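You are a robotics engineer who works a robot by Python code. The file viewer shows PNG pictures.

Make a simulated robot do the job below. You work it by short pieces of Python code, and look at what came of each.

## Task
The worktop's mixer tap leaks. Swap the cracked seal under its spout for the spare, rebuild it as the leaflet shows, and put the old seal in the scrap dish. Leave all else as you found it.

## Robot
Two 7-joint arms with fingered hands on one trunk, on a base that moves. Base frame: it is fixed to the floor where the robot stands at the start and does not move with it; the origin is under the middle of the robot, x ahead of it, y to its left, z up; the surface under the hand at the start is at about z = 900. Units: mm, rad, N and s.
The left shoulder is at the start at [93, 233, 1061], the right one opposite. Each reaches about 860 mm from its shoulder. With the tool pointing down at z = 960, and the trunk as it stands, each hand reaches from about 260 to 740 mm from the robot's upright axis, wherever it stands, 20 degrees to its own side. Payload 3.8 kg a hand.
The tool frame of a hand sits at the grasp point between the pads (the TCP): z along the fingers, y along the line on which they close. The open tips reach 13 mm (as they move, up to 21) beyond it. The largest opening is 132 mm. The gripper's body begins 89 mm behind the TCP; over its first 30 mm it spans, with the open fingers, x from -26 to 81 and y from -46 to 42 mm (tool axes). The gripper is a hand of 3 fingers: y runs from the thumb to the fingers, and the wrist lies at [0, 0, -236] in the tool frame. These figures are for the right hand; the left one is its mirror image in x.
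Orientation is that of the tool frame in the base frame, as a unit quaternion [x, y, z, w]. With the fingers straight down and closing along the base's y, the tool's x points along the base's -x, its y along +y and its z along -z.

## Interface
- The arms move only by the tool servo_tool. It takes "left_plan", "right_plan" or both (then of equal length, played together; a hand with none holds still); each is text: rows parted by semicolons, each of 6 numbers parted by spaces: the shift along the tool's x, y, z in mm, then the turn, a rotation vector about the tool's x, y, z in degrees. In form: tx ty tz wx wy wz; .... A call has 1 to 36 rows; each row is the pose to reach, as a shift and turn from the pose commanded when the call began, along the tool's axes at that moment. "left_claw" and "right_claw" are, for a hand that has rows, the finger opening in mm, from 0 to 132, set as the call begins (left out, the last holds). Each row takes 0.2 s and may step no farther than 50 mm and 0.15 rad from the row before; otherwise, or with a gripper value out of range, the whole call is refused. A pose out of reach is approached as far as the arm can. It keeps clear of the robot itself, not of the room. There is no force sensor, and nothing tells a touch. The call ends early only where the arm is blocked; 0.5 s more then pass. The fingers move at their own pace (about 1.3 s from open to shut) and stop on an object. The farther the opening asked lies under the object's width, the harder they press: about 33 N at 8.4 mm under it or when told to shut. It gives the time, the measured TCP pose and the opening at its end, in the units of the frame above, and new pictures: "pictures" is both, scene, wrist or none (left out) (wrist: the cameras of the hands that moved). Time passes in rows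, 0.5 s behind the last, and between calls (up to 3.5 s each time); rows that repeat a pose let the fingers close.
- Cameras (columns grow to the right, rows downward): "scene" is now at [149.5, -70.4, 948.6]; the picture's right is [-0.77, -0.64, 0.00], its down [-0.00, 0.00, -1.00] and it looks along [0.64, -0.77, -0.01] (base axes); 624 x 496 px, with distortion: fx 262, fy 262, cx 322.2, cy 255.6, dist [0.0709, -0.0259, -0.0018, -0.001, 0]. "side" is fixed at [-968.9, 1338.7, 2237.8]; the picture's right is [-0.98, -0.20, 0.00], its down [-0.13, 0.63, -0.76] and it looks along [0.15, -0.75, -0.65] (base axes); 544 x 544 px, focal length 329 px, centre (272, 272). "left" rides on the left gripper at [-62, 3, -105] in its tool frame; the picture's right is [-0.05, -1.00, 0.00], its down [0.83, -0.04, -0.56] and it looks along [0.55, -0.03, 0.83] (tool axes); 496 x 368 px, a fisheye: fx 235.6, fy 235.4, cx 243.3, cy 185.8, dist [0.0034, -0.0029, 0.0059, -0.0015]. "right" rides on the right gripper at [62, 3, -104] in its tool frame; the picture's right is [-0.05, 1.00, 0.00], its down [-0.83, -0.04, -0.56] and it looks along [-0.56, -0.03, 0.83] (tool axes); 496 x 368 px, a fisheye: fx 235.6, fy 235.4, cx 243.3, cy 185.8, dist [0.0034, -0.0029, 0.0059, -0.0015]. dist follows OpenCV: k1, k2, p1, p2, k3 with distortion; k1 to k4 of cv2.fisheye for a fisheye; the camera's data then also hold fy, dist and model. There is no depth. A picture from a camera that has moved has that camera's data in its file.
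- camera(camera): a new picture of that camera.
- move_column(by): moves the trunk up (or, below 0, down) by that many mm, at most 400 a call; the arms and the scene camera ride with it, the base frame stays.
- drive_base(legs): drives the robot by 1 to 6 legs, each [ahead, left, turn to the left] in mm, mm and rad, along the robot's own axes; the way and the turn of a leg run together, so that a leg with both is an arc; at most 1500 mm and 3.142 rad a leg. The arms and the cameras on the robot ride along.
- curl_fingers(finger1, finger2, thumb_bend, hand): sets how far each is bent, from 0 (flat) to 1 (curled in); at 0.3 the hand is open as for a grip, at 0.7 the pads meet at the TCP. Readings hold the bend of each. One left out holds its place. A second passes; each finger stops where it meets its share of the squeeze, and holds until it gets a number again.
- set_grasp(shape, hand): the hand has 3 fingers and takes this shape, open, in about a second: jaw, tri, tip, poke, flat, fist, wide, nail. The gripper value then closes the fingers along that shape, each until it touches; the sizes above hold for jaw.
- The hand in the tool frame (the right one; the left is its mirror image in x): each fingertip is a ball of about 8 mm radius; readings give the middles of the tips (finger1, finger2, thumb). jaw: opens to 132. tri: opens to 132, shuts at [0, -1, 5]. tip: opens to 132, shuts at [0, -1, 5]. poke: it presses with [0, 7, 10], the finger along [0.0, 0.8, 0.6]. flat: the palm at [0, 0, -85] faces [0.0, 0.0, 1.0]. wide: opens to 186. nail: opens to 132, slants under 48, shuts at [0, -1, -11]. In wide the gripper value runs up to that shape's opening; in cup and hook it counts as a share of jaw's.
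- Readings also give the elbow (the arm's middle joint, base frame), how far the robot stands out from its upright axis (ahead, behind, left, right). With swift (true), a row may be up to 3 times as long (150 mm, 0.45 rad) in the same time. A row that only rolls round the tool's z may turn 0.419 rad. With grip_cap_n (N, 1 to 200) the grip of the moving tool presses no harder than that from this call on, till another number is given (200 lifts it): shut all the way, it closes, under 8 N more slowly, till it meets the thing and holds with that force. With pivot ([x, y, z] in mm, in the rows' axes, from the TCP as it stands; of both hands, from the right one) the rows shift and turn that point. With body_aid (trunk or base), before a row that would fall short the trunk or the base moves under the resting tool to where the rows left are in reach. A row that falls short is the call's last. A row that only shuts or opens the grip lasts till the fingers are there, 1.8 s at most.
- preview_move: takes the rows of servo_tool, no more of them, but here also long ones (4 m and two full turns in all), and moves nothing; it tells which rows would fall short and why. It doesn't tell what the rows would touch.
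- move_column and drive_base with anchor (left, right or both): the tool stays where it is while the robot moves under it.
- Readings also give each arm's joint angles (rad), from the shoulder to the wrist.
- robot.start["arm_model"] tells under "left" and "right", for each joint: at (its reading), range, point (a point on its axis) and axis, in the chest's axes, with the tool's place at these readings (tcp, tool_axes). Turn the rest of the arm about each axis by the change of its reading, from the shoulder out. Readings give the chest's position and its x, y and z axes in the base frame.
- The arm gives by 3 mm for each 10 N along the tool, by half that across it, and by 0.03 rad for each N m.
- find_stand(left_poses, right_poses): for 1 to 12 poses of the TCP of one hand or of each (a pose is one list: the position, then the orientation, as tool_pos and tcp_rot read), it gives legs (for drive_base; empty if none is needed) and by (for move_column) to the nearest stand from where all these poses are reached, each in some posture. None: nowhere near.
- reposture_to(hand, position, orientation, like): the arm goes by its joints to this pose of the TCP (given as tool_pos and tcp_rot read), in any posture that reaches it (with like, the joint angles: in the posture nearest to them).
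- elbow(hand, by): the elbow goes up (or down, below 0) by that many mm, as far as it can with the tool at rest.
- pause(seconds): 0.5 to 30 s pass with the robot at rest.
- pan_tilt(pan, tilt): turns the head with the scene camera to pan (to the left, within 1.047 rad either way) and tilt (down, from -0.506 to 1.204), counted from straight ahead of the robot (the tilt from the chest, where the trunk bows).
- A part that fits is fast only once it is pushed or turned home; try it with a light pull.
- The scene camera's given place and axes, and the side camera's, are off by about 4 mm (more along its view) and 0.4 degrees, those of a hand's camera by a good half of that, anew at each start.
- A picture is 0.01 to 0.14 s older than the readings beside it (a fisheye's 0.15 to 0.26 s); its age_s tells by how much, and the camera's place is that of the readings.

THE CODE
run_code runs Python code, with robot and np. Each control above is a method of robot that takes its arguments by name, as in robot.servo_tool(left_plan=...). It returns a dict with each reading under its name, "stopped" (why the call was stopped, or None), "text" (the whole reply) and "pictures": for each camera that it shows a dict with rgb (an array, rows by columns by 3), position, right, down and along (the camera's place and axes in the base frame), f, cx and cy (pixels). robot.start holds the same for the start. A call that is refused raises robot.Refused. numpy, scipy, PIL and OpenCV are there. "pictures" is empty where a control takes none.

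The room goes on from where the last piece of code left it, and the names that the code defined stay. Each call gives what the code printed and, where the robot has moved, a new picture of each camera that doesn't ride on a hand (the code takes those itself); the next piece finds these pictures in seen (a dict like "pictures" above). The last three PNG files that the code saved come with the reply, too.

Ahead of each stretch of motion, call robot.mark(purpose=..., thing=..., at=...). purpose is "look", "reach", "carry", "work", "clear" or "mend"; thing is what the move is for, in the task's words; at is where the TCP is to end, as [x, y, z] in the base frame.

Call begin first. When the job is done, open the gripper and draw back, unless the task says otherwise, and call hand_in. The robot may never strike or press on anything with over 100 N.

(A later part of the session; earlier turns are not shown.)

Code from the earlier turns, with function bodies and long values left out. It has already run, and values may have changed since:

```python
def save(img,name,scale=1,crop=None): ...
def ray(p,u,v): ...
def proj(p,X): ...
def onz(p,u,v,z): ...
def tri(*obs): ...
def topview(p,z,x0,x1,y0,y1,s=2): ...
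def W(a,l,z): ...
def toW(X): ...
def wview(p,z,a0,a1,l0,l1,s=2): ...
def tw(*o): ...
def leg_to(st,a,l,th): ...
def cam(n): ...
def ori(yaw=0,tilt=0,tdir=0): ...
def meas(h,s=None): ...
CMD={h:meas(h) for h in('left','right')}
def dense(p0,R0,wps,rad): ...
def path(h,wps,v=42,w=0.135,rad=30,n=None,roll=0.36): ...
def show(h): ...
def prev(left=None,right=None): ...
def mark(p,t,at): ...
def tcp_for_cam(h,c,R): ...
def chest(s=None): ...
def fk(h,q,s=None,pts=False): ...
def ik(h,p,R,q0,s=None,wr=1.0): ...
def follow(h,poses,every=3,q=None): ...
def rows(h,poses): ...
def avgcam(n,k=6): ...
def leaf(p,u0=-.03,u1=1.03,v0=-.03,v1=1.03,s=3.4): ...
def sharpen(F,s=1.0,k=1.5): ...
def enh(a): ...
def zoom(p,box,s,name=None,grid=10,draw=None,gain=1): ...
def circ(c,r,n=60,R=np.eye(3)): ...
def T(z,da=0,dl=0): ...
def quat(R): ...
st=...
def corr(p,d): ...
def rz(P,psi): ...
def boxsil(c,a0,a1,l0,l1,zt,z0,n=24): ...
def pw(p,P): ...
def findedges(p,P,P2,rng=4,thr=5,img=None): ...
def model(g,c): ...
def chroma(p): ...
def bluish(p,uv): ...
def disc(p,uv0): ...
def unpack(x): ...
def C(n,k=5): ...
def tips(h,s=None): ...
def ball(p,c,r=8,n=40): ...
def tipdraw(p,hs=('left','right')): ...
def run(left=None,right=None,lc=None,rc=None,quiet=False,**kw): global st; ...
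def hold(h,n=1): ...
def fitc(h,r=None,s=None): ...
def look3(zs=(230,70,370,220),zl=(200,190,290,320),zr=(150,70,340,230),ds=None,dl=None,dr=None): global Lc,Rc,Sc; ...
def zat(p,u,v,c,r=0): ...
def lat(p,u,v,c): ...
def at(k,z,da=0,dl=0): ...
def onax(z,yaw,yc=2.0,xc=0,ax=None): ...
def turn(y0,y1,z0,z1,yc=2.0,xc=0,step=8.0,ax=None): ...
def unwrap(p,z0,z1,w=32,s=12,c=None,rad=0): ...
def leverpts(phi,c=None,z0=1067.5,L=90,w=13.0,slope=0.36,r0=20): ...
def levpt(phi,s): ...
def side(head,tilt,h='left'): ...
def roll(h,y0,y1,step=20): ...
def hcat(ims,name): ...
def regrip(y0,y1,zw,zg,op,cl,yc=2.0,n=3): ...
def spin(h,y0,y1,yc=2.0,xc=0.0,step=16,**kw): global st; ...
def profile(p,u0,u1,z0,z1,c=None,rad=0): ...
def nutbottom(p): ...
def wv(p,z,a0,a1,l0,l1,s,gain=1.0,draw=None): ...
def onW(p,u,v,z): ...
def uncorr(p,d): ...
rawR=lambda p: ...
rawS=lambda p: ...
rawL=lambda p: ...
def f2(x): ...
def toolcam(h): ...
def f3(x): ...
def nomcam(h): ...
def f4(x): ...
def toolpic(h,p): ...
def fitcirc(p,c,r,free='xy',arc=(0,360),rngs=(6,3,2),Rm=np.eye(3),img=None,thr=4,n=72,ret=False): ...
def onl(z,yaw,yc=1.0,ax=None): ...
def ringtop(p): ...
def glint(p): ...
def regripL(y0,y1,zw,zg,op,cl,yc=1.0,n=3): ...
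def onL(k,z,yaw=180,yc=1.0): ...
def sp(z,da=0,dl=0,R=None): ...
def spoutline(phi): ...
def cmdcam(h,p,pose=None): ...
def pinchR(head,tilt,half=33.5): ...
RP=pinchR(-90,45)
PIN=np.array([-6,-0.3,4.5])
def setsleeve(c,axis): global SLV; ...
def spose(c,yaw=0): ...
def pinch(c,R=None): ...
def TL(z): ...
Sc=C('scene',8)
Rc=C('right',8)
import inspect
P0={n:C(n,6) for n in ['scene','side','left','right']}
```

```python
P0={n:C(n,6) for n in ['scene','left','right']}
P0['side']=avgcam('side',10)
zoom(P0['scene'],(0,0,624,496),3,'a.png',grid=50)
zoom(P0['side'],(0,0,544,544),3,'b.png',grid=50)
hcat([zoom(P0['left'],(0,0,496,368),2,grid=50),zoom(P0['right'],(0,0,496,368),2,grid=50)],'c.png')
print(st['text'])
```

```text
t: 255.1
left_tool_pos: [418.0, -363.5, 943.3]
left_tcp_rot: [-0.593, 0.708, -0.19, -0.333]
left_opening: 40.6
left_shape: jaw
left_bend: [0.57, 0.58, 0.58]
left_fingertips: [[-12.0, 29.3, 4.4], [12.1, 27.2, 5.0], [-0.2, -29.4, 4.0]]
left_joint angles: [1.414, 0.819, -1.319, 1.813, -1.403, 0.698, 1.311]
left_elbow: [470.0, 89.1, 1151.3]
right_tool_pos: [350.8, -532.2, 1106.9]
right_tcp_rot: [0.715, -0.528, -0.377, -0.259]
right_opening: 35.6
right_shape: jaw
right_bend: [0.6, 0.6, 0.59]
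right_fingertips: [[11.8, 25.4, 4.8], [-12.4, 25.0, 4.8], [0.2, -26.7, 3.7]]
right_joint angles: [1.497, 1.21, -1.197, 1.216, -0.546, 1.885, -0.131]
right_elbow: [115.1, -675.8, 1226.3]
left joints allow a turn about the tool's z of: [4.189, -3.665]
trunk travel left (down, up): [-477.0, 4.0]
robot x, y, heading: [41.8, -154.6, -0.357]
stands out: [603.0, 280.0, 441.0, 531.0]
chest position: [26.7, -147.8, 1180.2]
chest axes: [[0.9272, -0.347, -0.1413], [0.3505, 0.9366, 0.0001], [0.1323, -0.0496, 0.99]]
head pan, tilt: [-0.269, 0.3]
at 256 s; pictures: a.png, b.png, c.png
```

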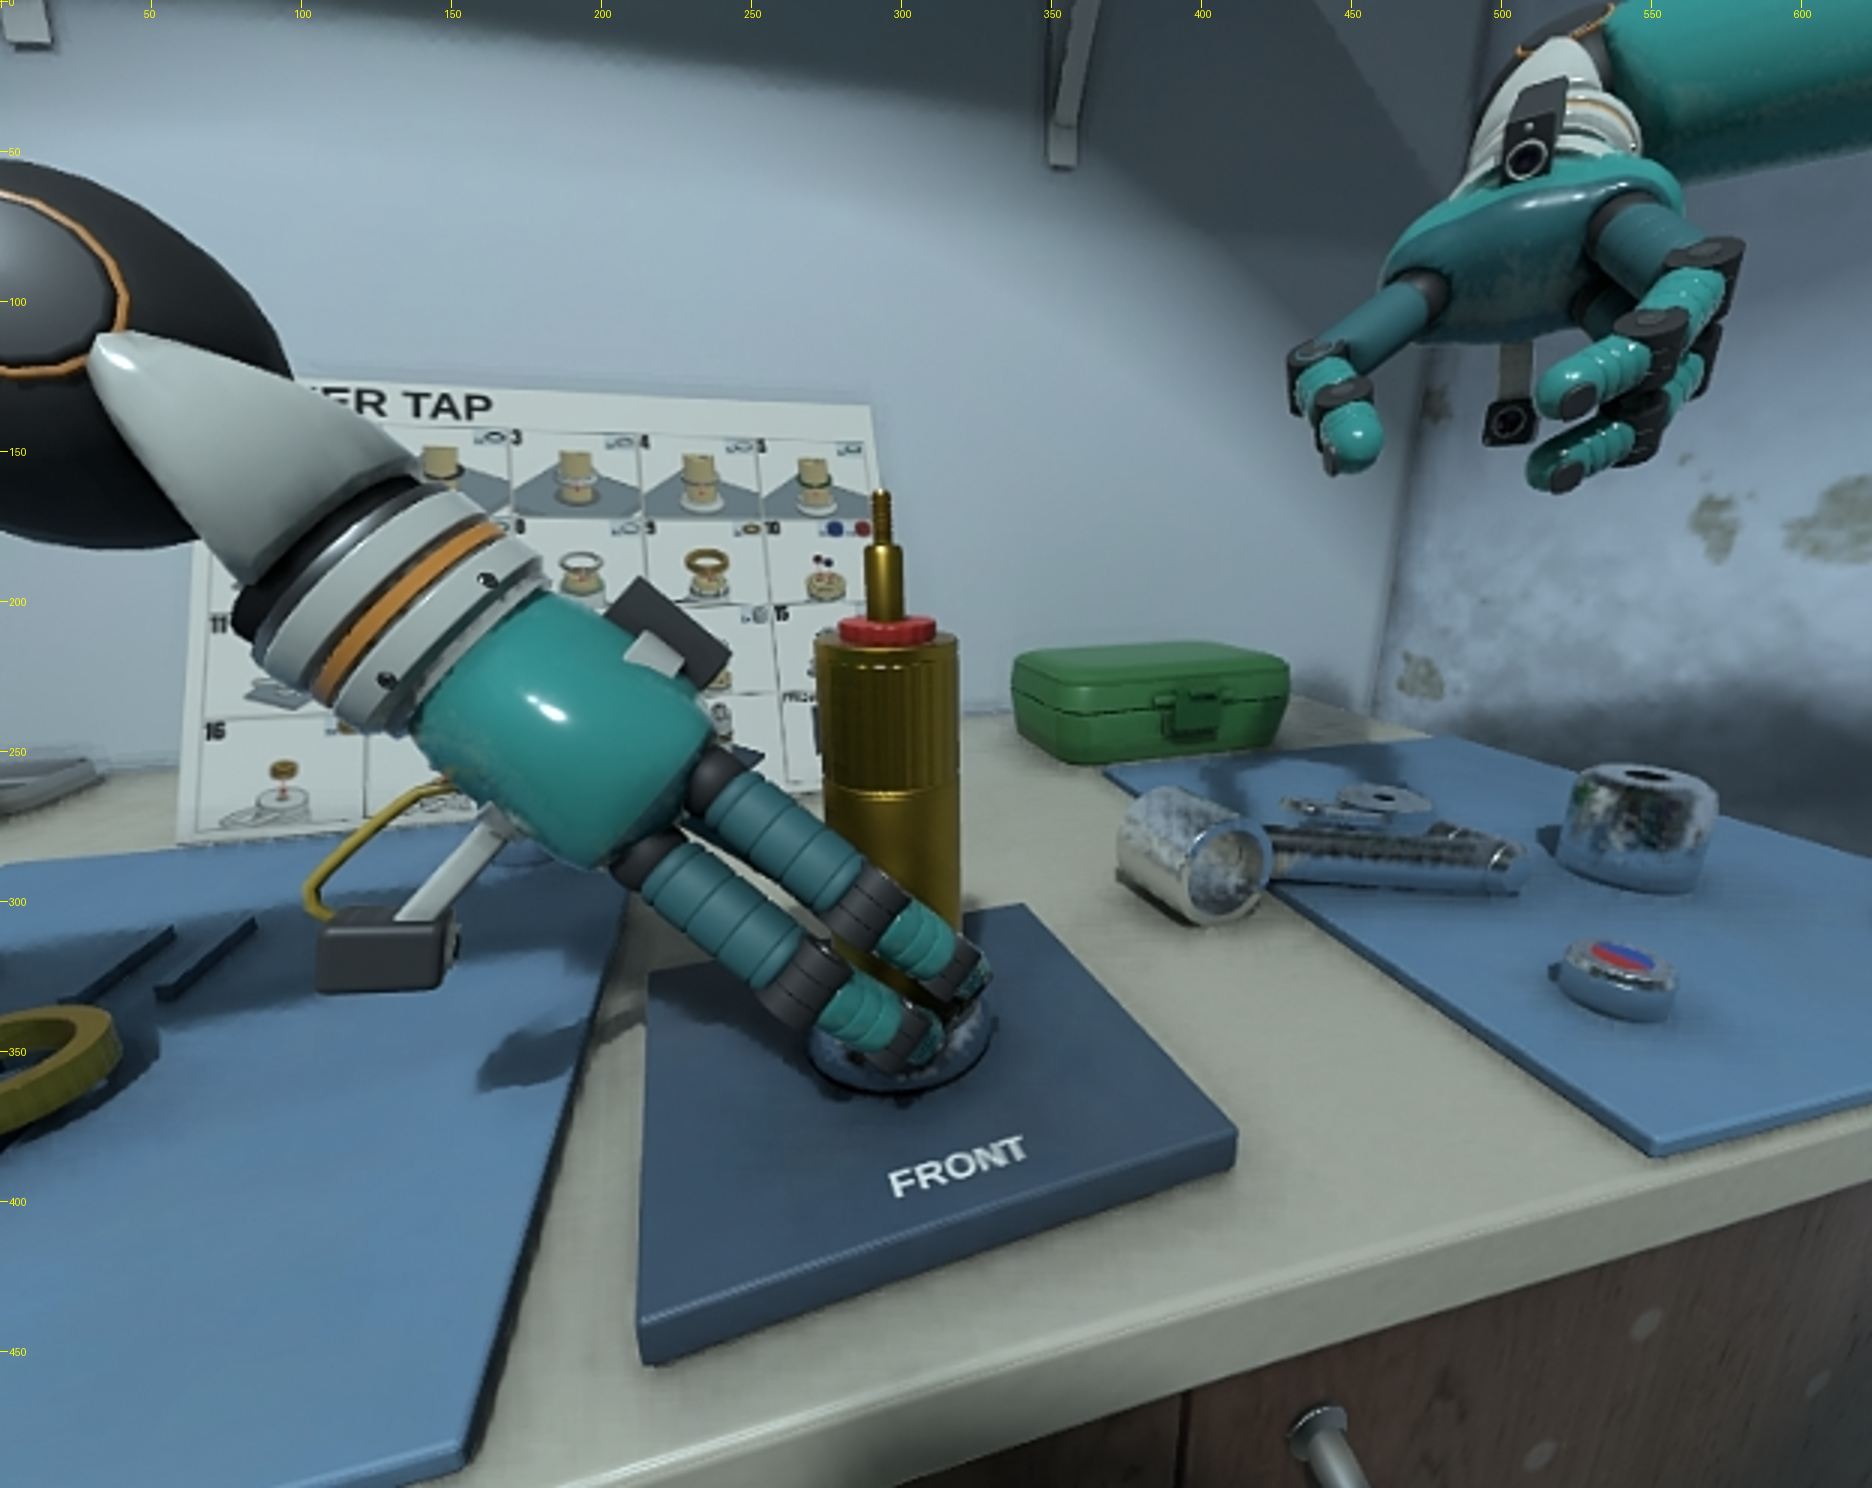

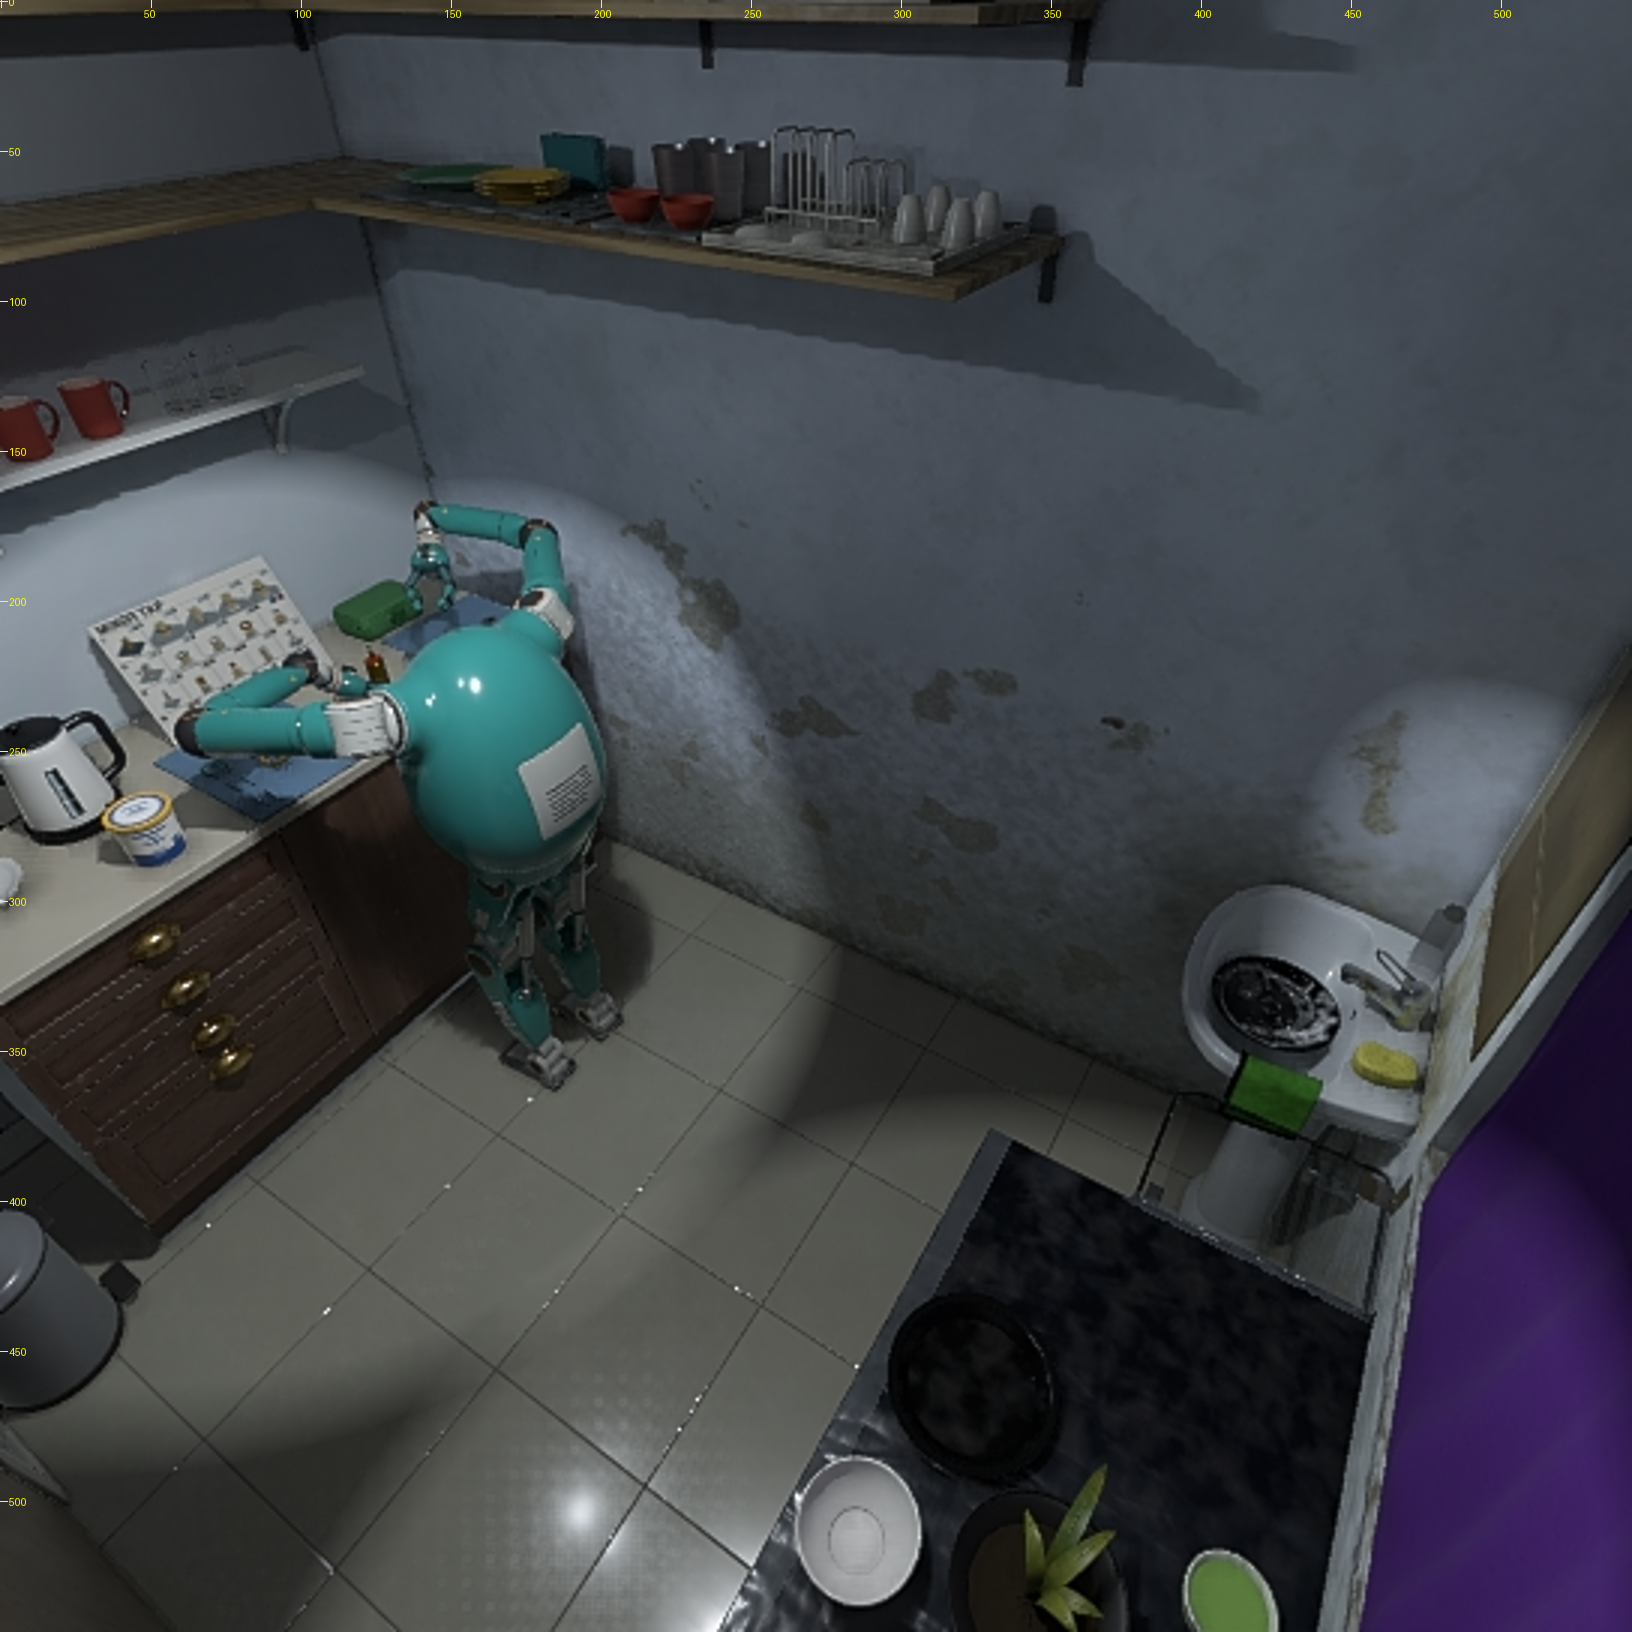

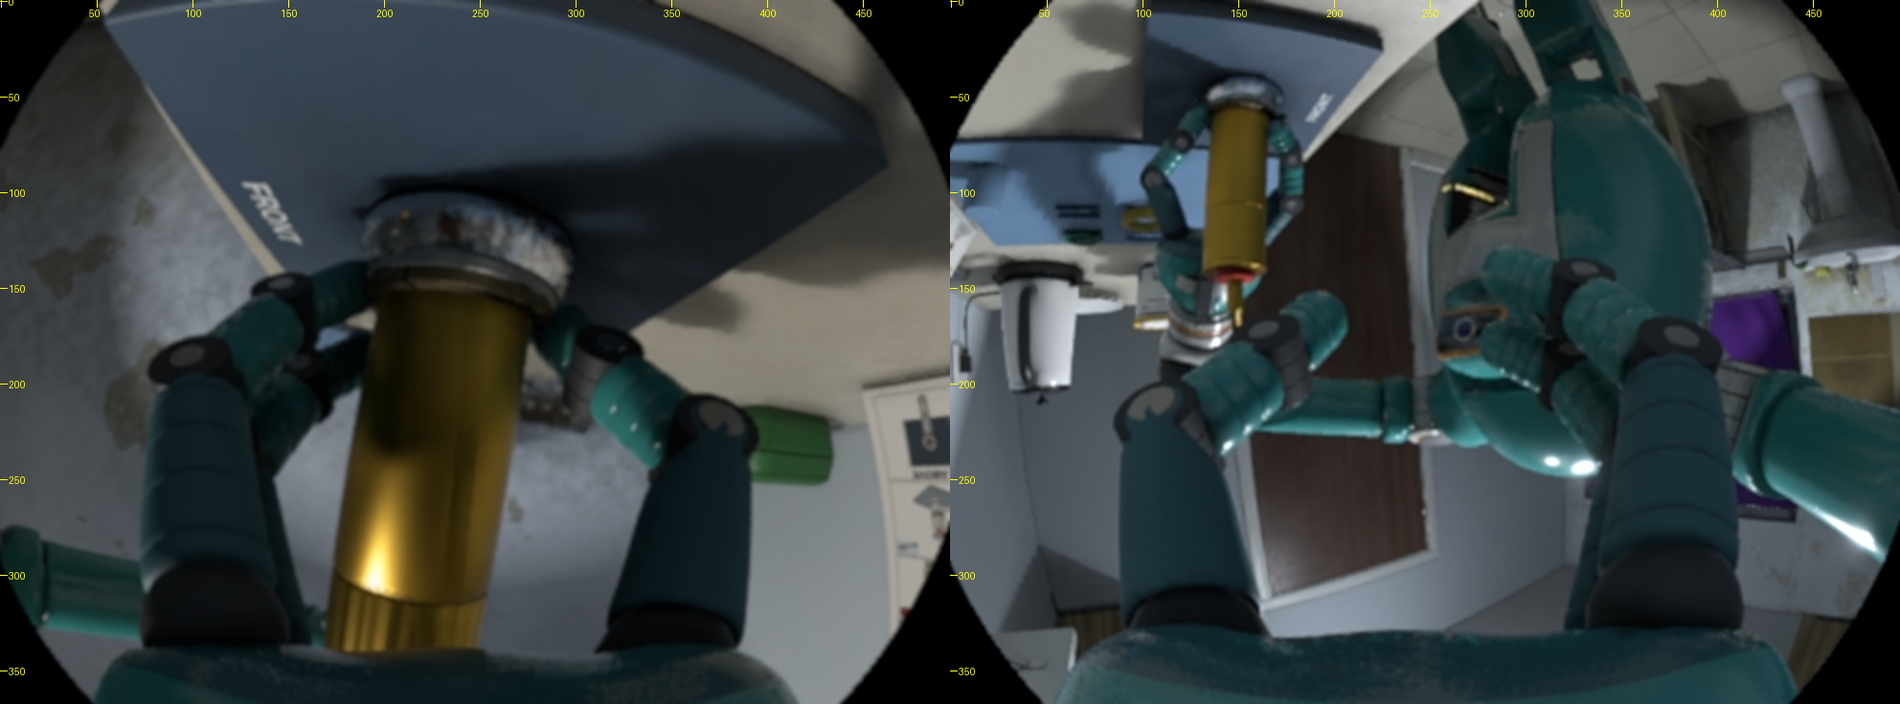

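```python
robot.mark(purpose='mend',thing='fallen green ring and white ring',at=[float(x) for x in W(*CMD['right'][0])])
st=robot.pan_tilt(pan=-0.75,tilt=1.0)
p=C('scene',8); P1=p
zoom(p,(0,0,624,496),3,'a.png',grid=50,gain=1.5)
print(st['text'])
```

```text
t: 257.4
left_tool_pos: [418.2, -363.4, 943.2]
left_tcp_rot: [-0.593, 0.708, -0.19, -0.333]
left_opening: 41.4
left_shape: jaw
left_bend: [0.57, 0.58, 0.57]
left_fingertips: [[-12.6, 30.9, 4.9], [12.1, 27.2, 5.0], [-0.2, -29.4, 4.0]]
left_joint angles: [1.414, 0.819, -1.319, 1.813, -1.403, 0.7, 1.311]
left_elbow: [470.0, 89.1, 1151.3]
right_tool_pos: [350.8, -532.2, 1107.1]
right_tcp_rot: [0.715, -0.528, -0.377, -0.259]
right_opening: 37.9
right_shape: jaw
right_bend: [0.59, 0.59, 0.58]
right_fingertips: [[12.1, 26.8, 5.1], [-12.5, 25.8, 4.9], [-0.4, -28.8, 4.3]]
right_joint angles: [1.497, 1.21, -1.197, 1.218, -0.546, 1.885, -0.131]
right_elbow: [115.1, -675.8, 1226.3]
trunk travel left (down, up): [-477.0, 4.0]
robot x, y, heading: [41.8, -154.6, -0.357]
stands out: [603.0, 280.0, 441.0, 531.0]
chest position: [26.9, -147.8, 1180.2]
chest axes: [[0.9271, -0.347, -0.1415], [0.3505, 0.9366, 0.0], [0.1325, -0.0496, 0.9899]]
head pan, tilt: [-0.6, 1.0]
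cut short: leg 1
at 257 s; pictures: scene, side, a.png
```

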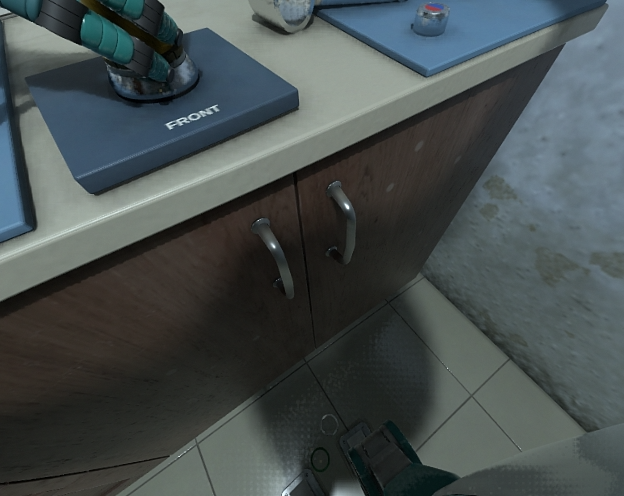

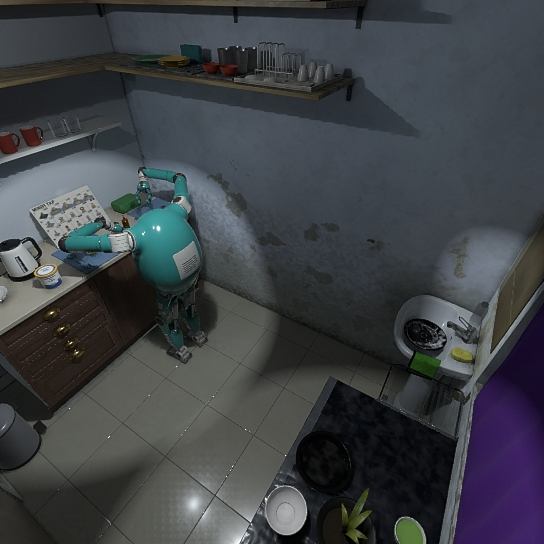

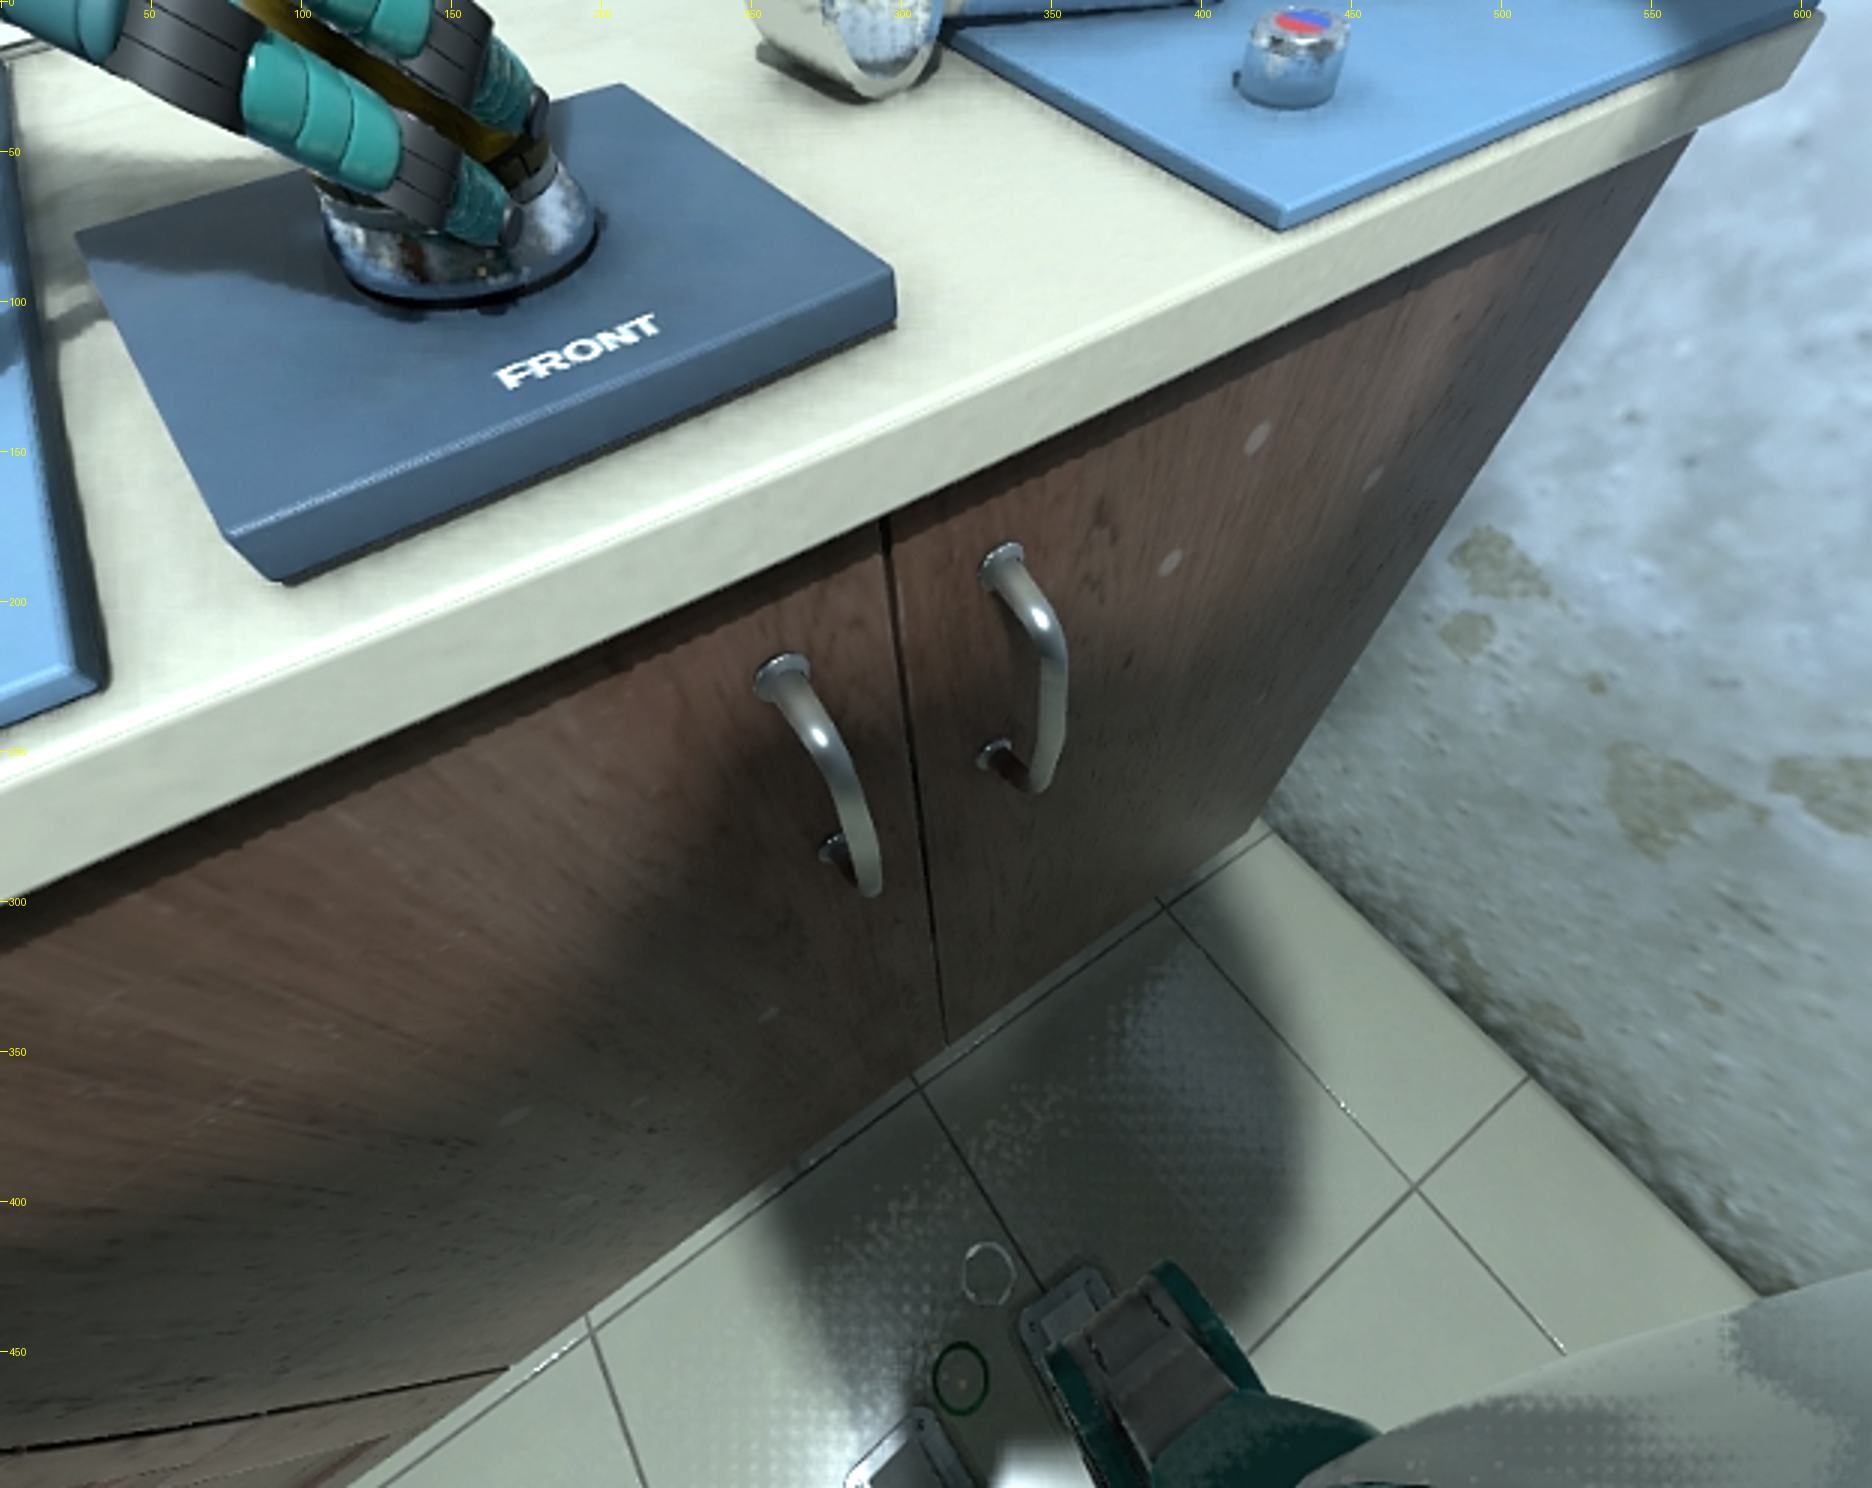

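```python
zoom(P1,(270,390,400,496),10,'a.png',gain=2)
FW=onW(P1,329.3,424.3,3); FG=onW(P1,320,459.3,3)
print(FW,FG)
for uv in [(339,441),(363,421),(307,469),(281,490),(376,438)]: print(uv,onW(P1,*uv,15))
print('cabinet foot',onW(P1,315,347,100),onW(P1,315,347,0),onW(P1,200,436,0),onW(P1,420,272,0),onW(P1,585,432,0))
for h in ['left','right']:
  for yaw in [0,90,180,270]:
    for z in [10,60]:
        R=ori(yaw)
        pose=list(W(FW[0],FW[1],z))+list(quat(R))
        try:
            r=robot.find_stand(**{h+'_poses':[[float(x) for x in pose]]})
            print(h,yaw,z,r['text'][:200].replace('\n',' | '))
        except Exception as e: print(h,yaw,z,'ERR',e)
```

```text
[ 246.33  -186.652    3.   ] [ 191.793 -113.298    3.   ]
(339, 441) [ 195.138 -186.675   15.   ]
(363, 421) [ 192.554 -280.346   15.   ]
(307, 469) [196.164 -70.214  15.   ]
(281, 490) [200.161  14.724  15.   ]
(376, 438) [ 136.469 -285.719   15.   ]
cabinet foot [ 449.998 -270.056  100.   ] [ 471.135 -280.837    0.   ] [455.992 163.403   0.   ] [ 474.923 -838.821    0.   ] [-217.153 -837.591    0.   ]
left 0 10 legs: [[-75.0, -300.0, 0.0]] | by: -400.0
left 0 60 legs: [[-150.0, -225.0, 0.0]] | by: -400.0
left 90 10 legs: [[0.0, -375.0, 0.0]] | by: -400.0
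left 90 60 legs: [[-150.0, -225.0, 0.0]] | by: -400.0
left 180 10 legs: [[0.0, -375.0, 0.0]] | by: -400.0
left 180 60 legs: [[-150.0, -225.0, 0.0]] | by: -400.0
left 270 10 legs: [[-75.0, -300.0, 0.0]] | by: -400.0
left 270 60 legs: [[-150.0, -225.0, 0.0]] | by: -400.0
right 0 10 legs: [[-75.0, 225.0, 0.0]] | by: -400.0
right 0 60 legs: [[-150.0, 75.0, 0.0]] | by: -400.0
right 90 10 legs: [[-75.0, 225.0, 0.0]] | by: -400.0
right 90 60 legs: [[-150.0, 150.0, 0.0]] | by: -400.0
right 180 10 legs: [[-75.0, 225.0, 0.0]] | by: -400.0
right 180 60 legs: [[-150.0, 75.0, 0.0]] | by: -400.0
right 270 10 legs: [[0.0, 225.0, 0.0]] | by: -400.0
right 270 60 legs: [[-150.0, 150.0, 0.0]] | by: -400.0
at 257 s; pictures: scene, side, a.png
```

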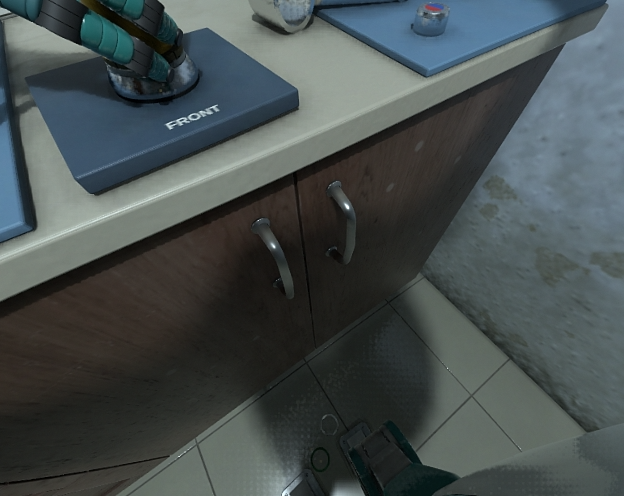

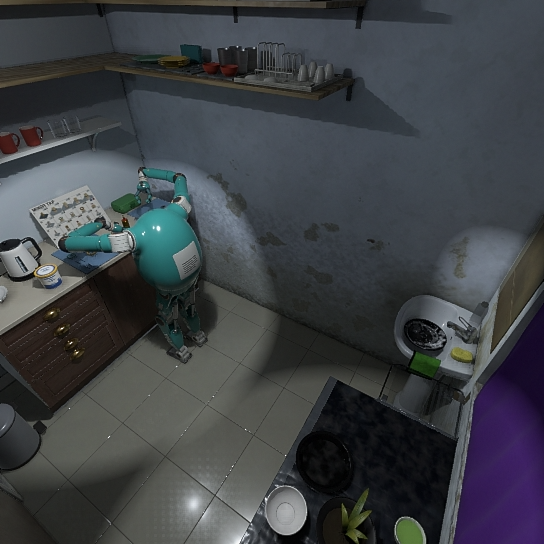

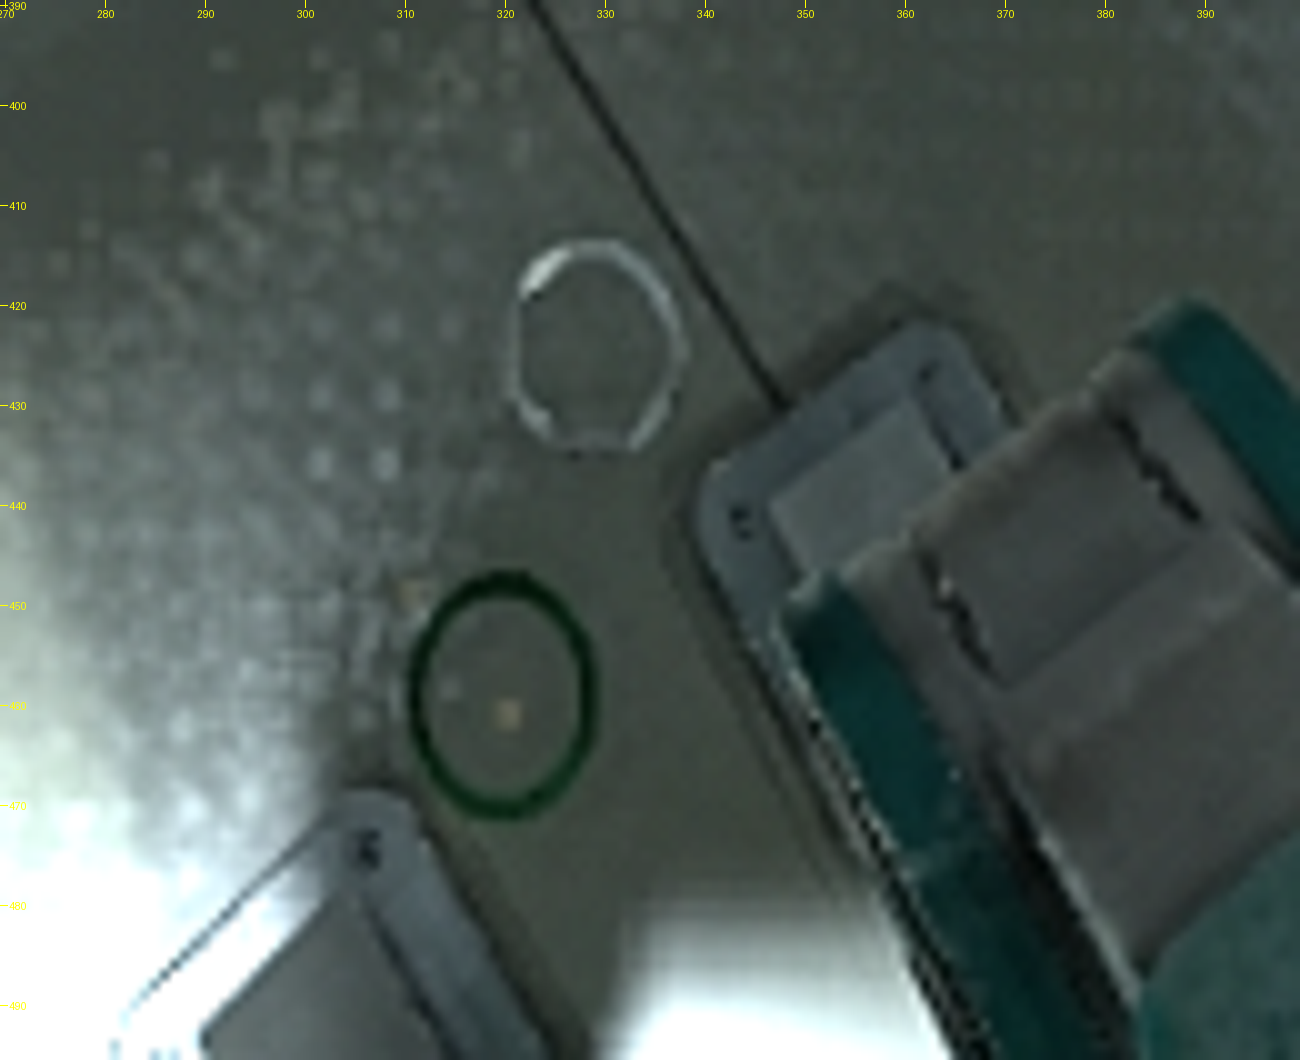

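```python
pl=C('left',8)
print(tips('left'))
zoom(pl,(150,85,340,215),9,'a.png',gain=1.8)
zoom(P1,(80,0,230,120),10,'b.png',gain=1.5)
pr=C('right',8)
zoom(pr,(110,25,200,100),16,'c.png',gain=1.8)
print(PIN,RP)
```

```text
[[ 485.79  -193.971  934.85 ]
 [ 493.822 -210.738  951.528]
 [ 547.334 -194.384  936.535]]
[-6.  -0.3  4.5] [[ 0.176 -0.984  0.   ]
 [-0.696 -0.125 -0.707]
 [ 0.696  0.125 -0.707]]
at 257 s; pictures: a.png, b.png, c.png
```

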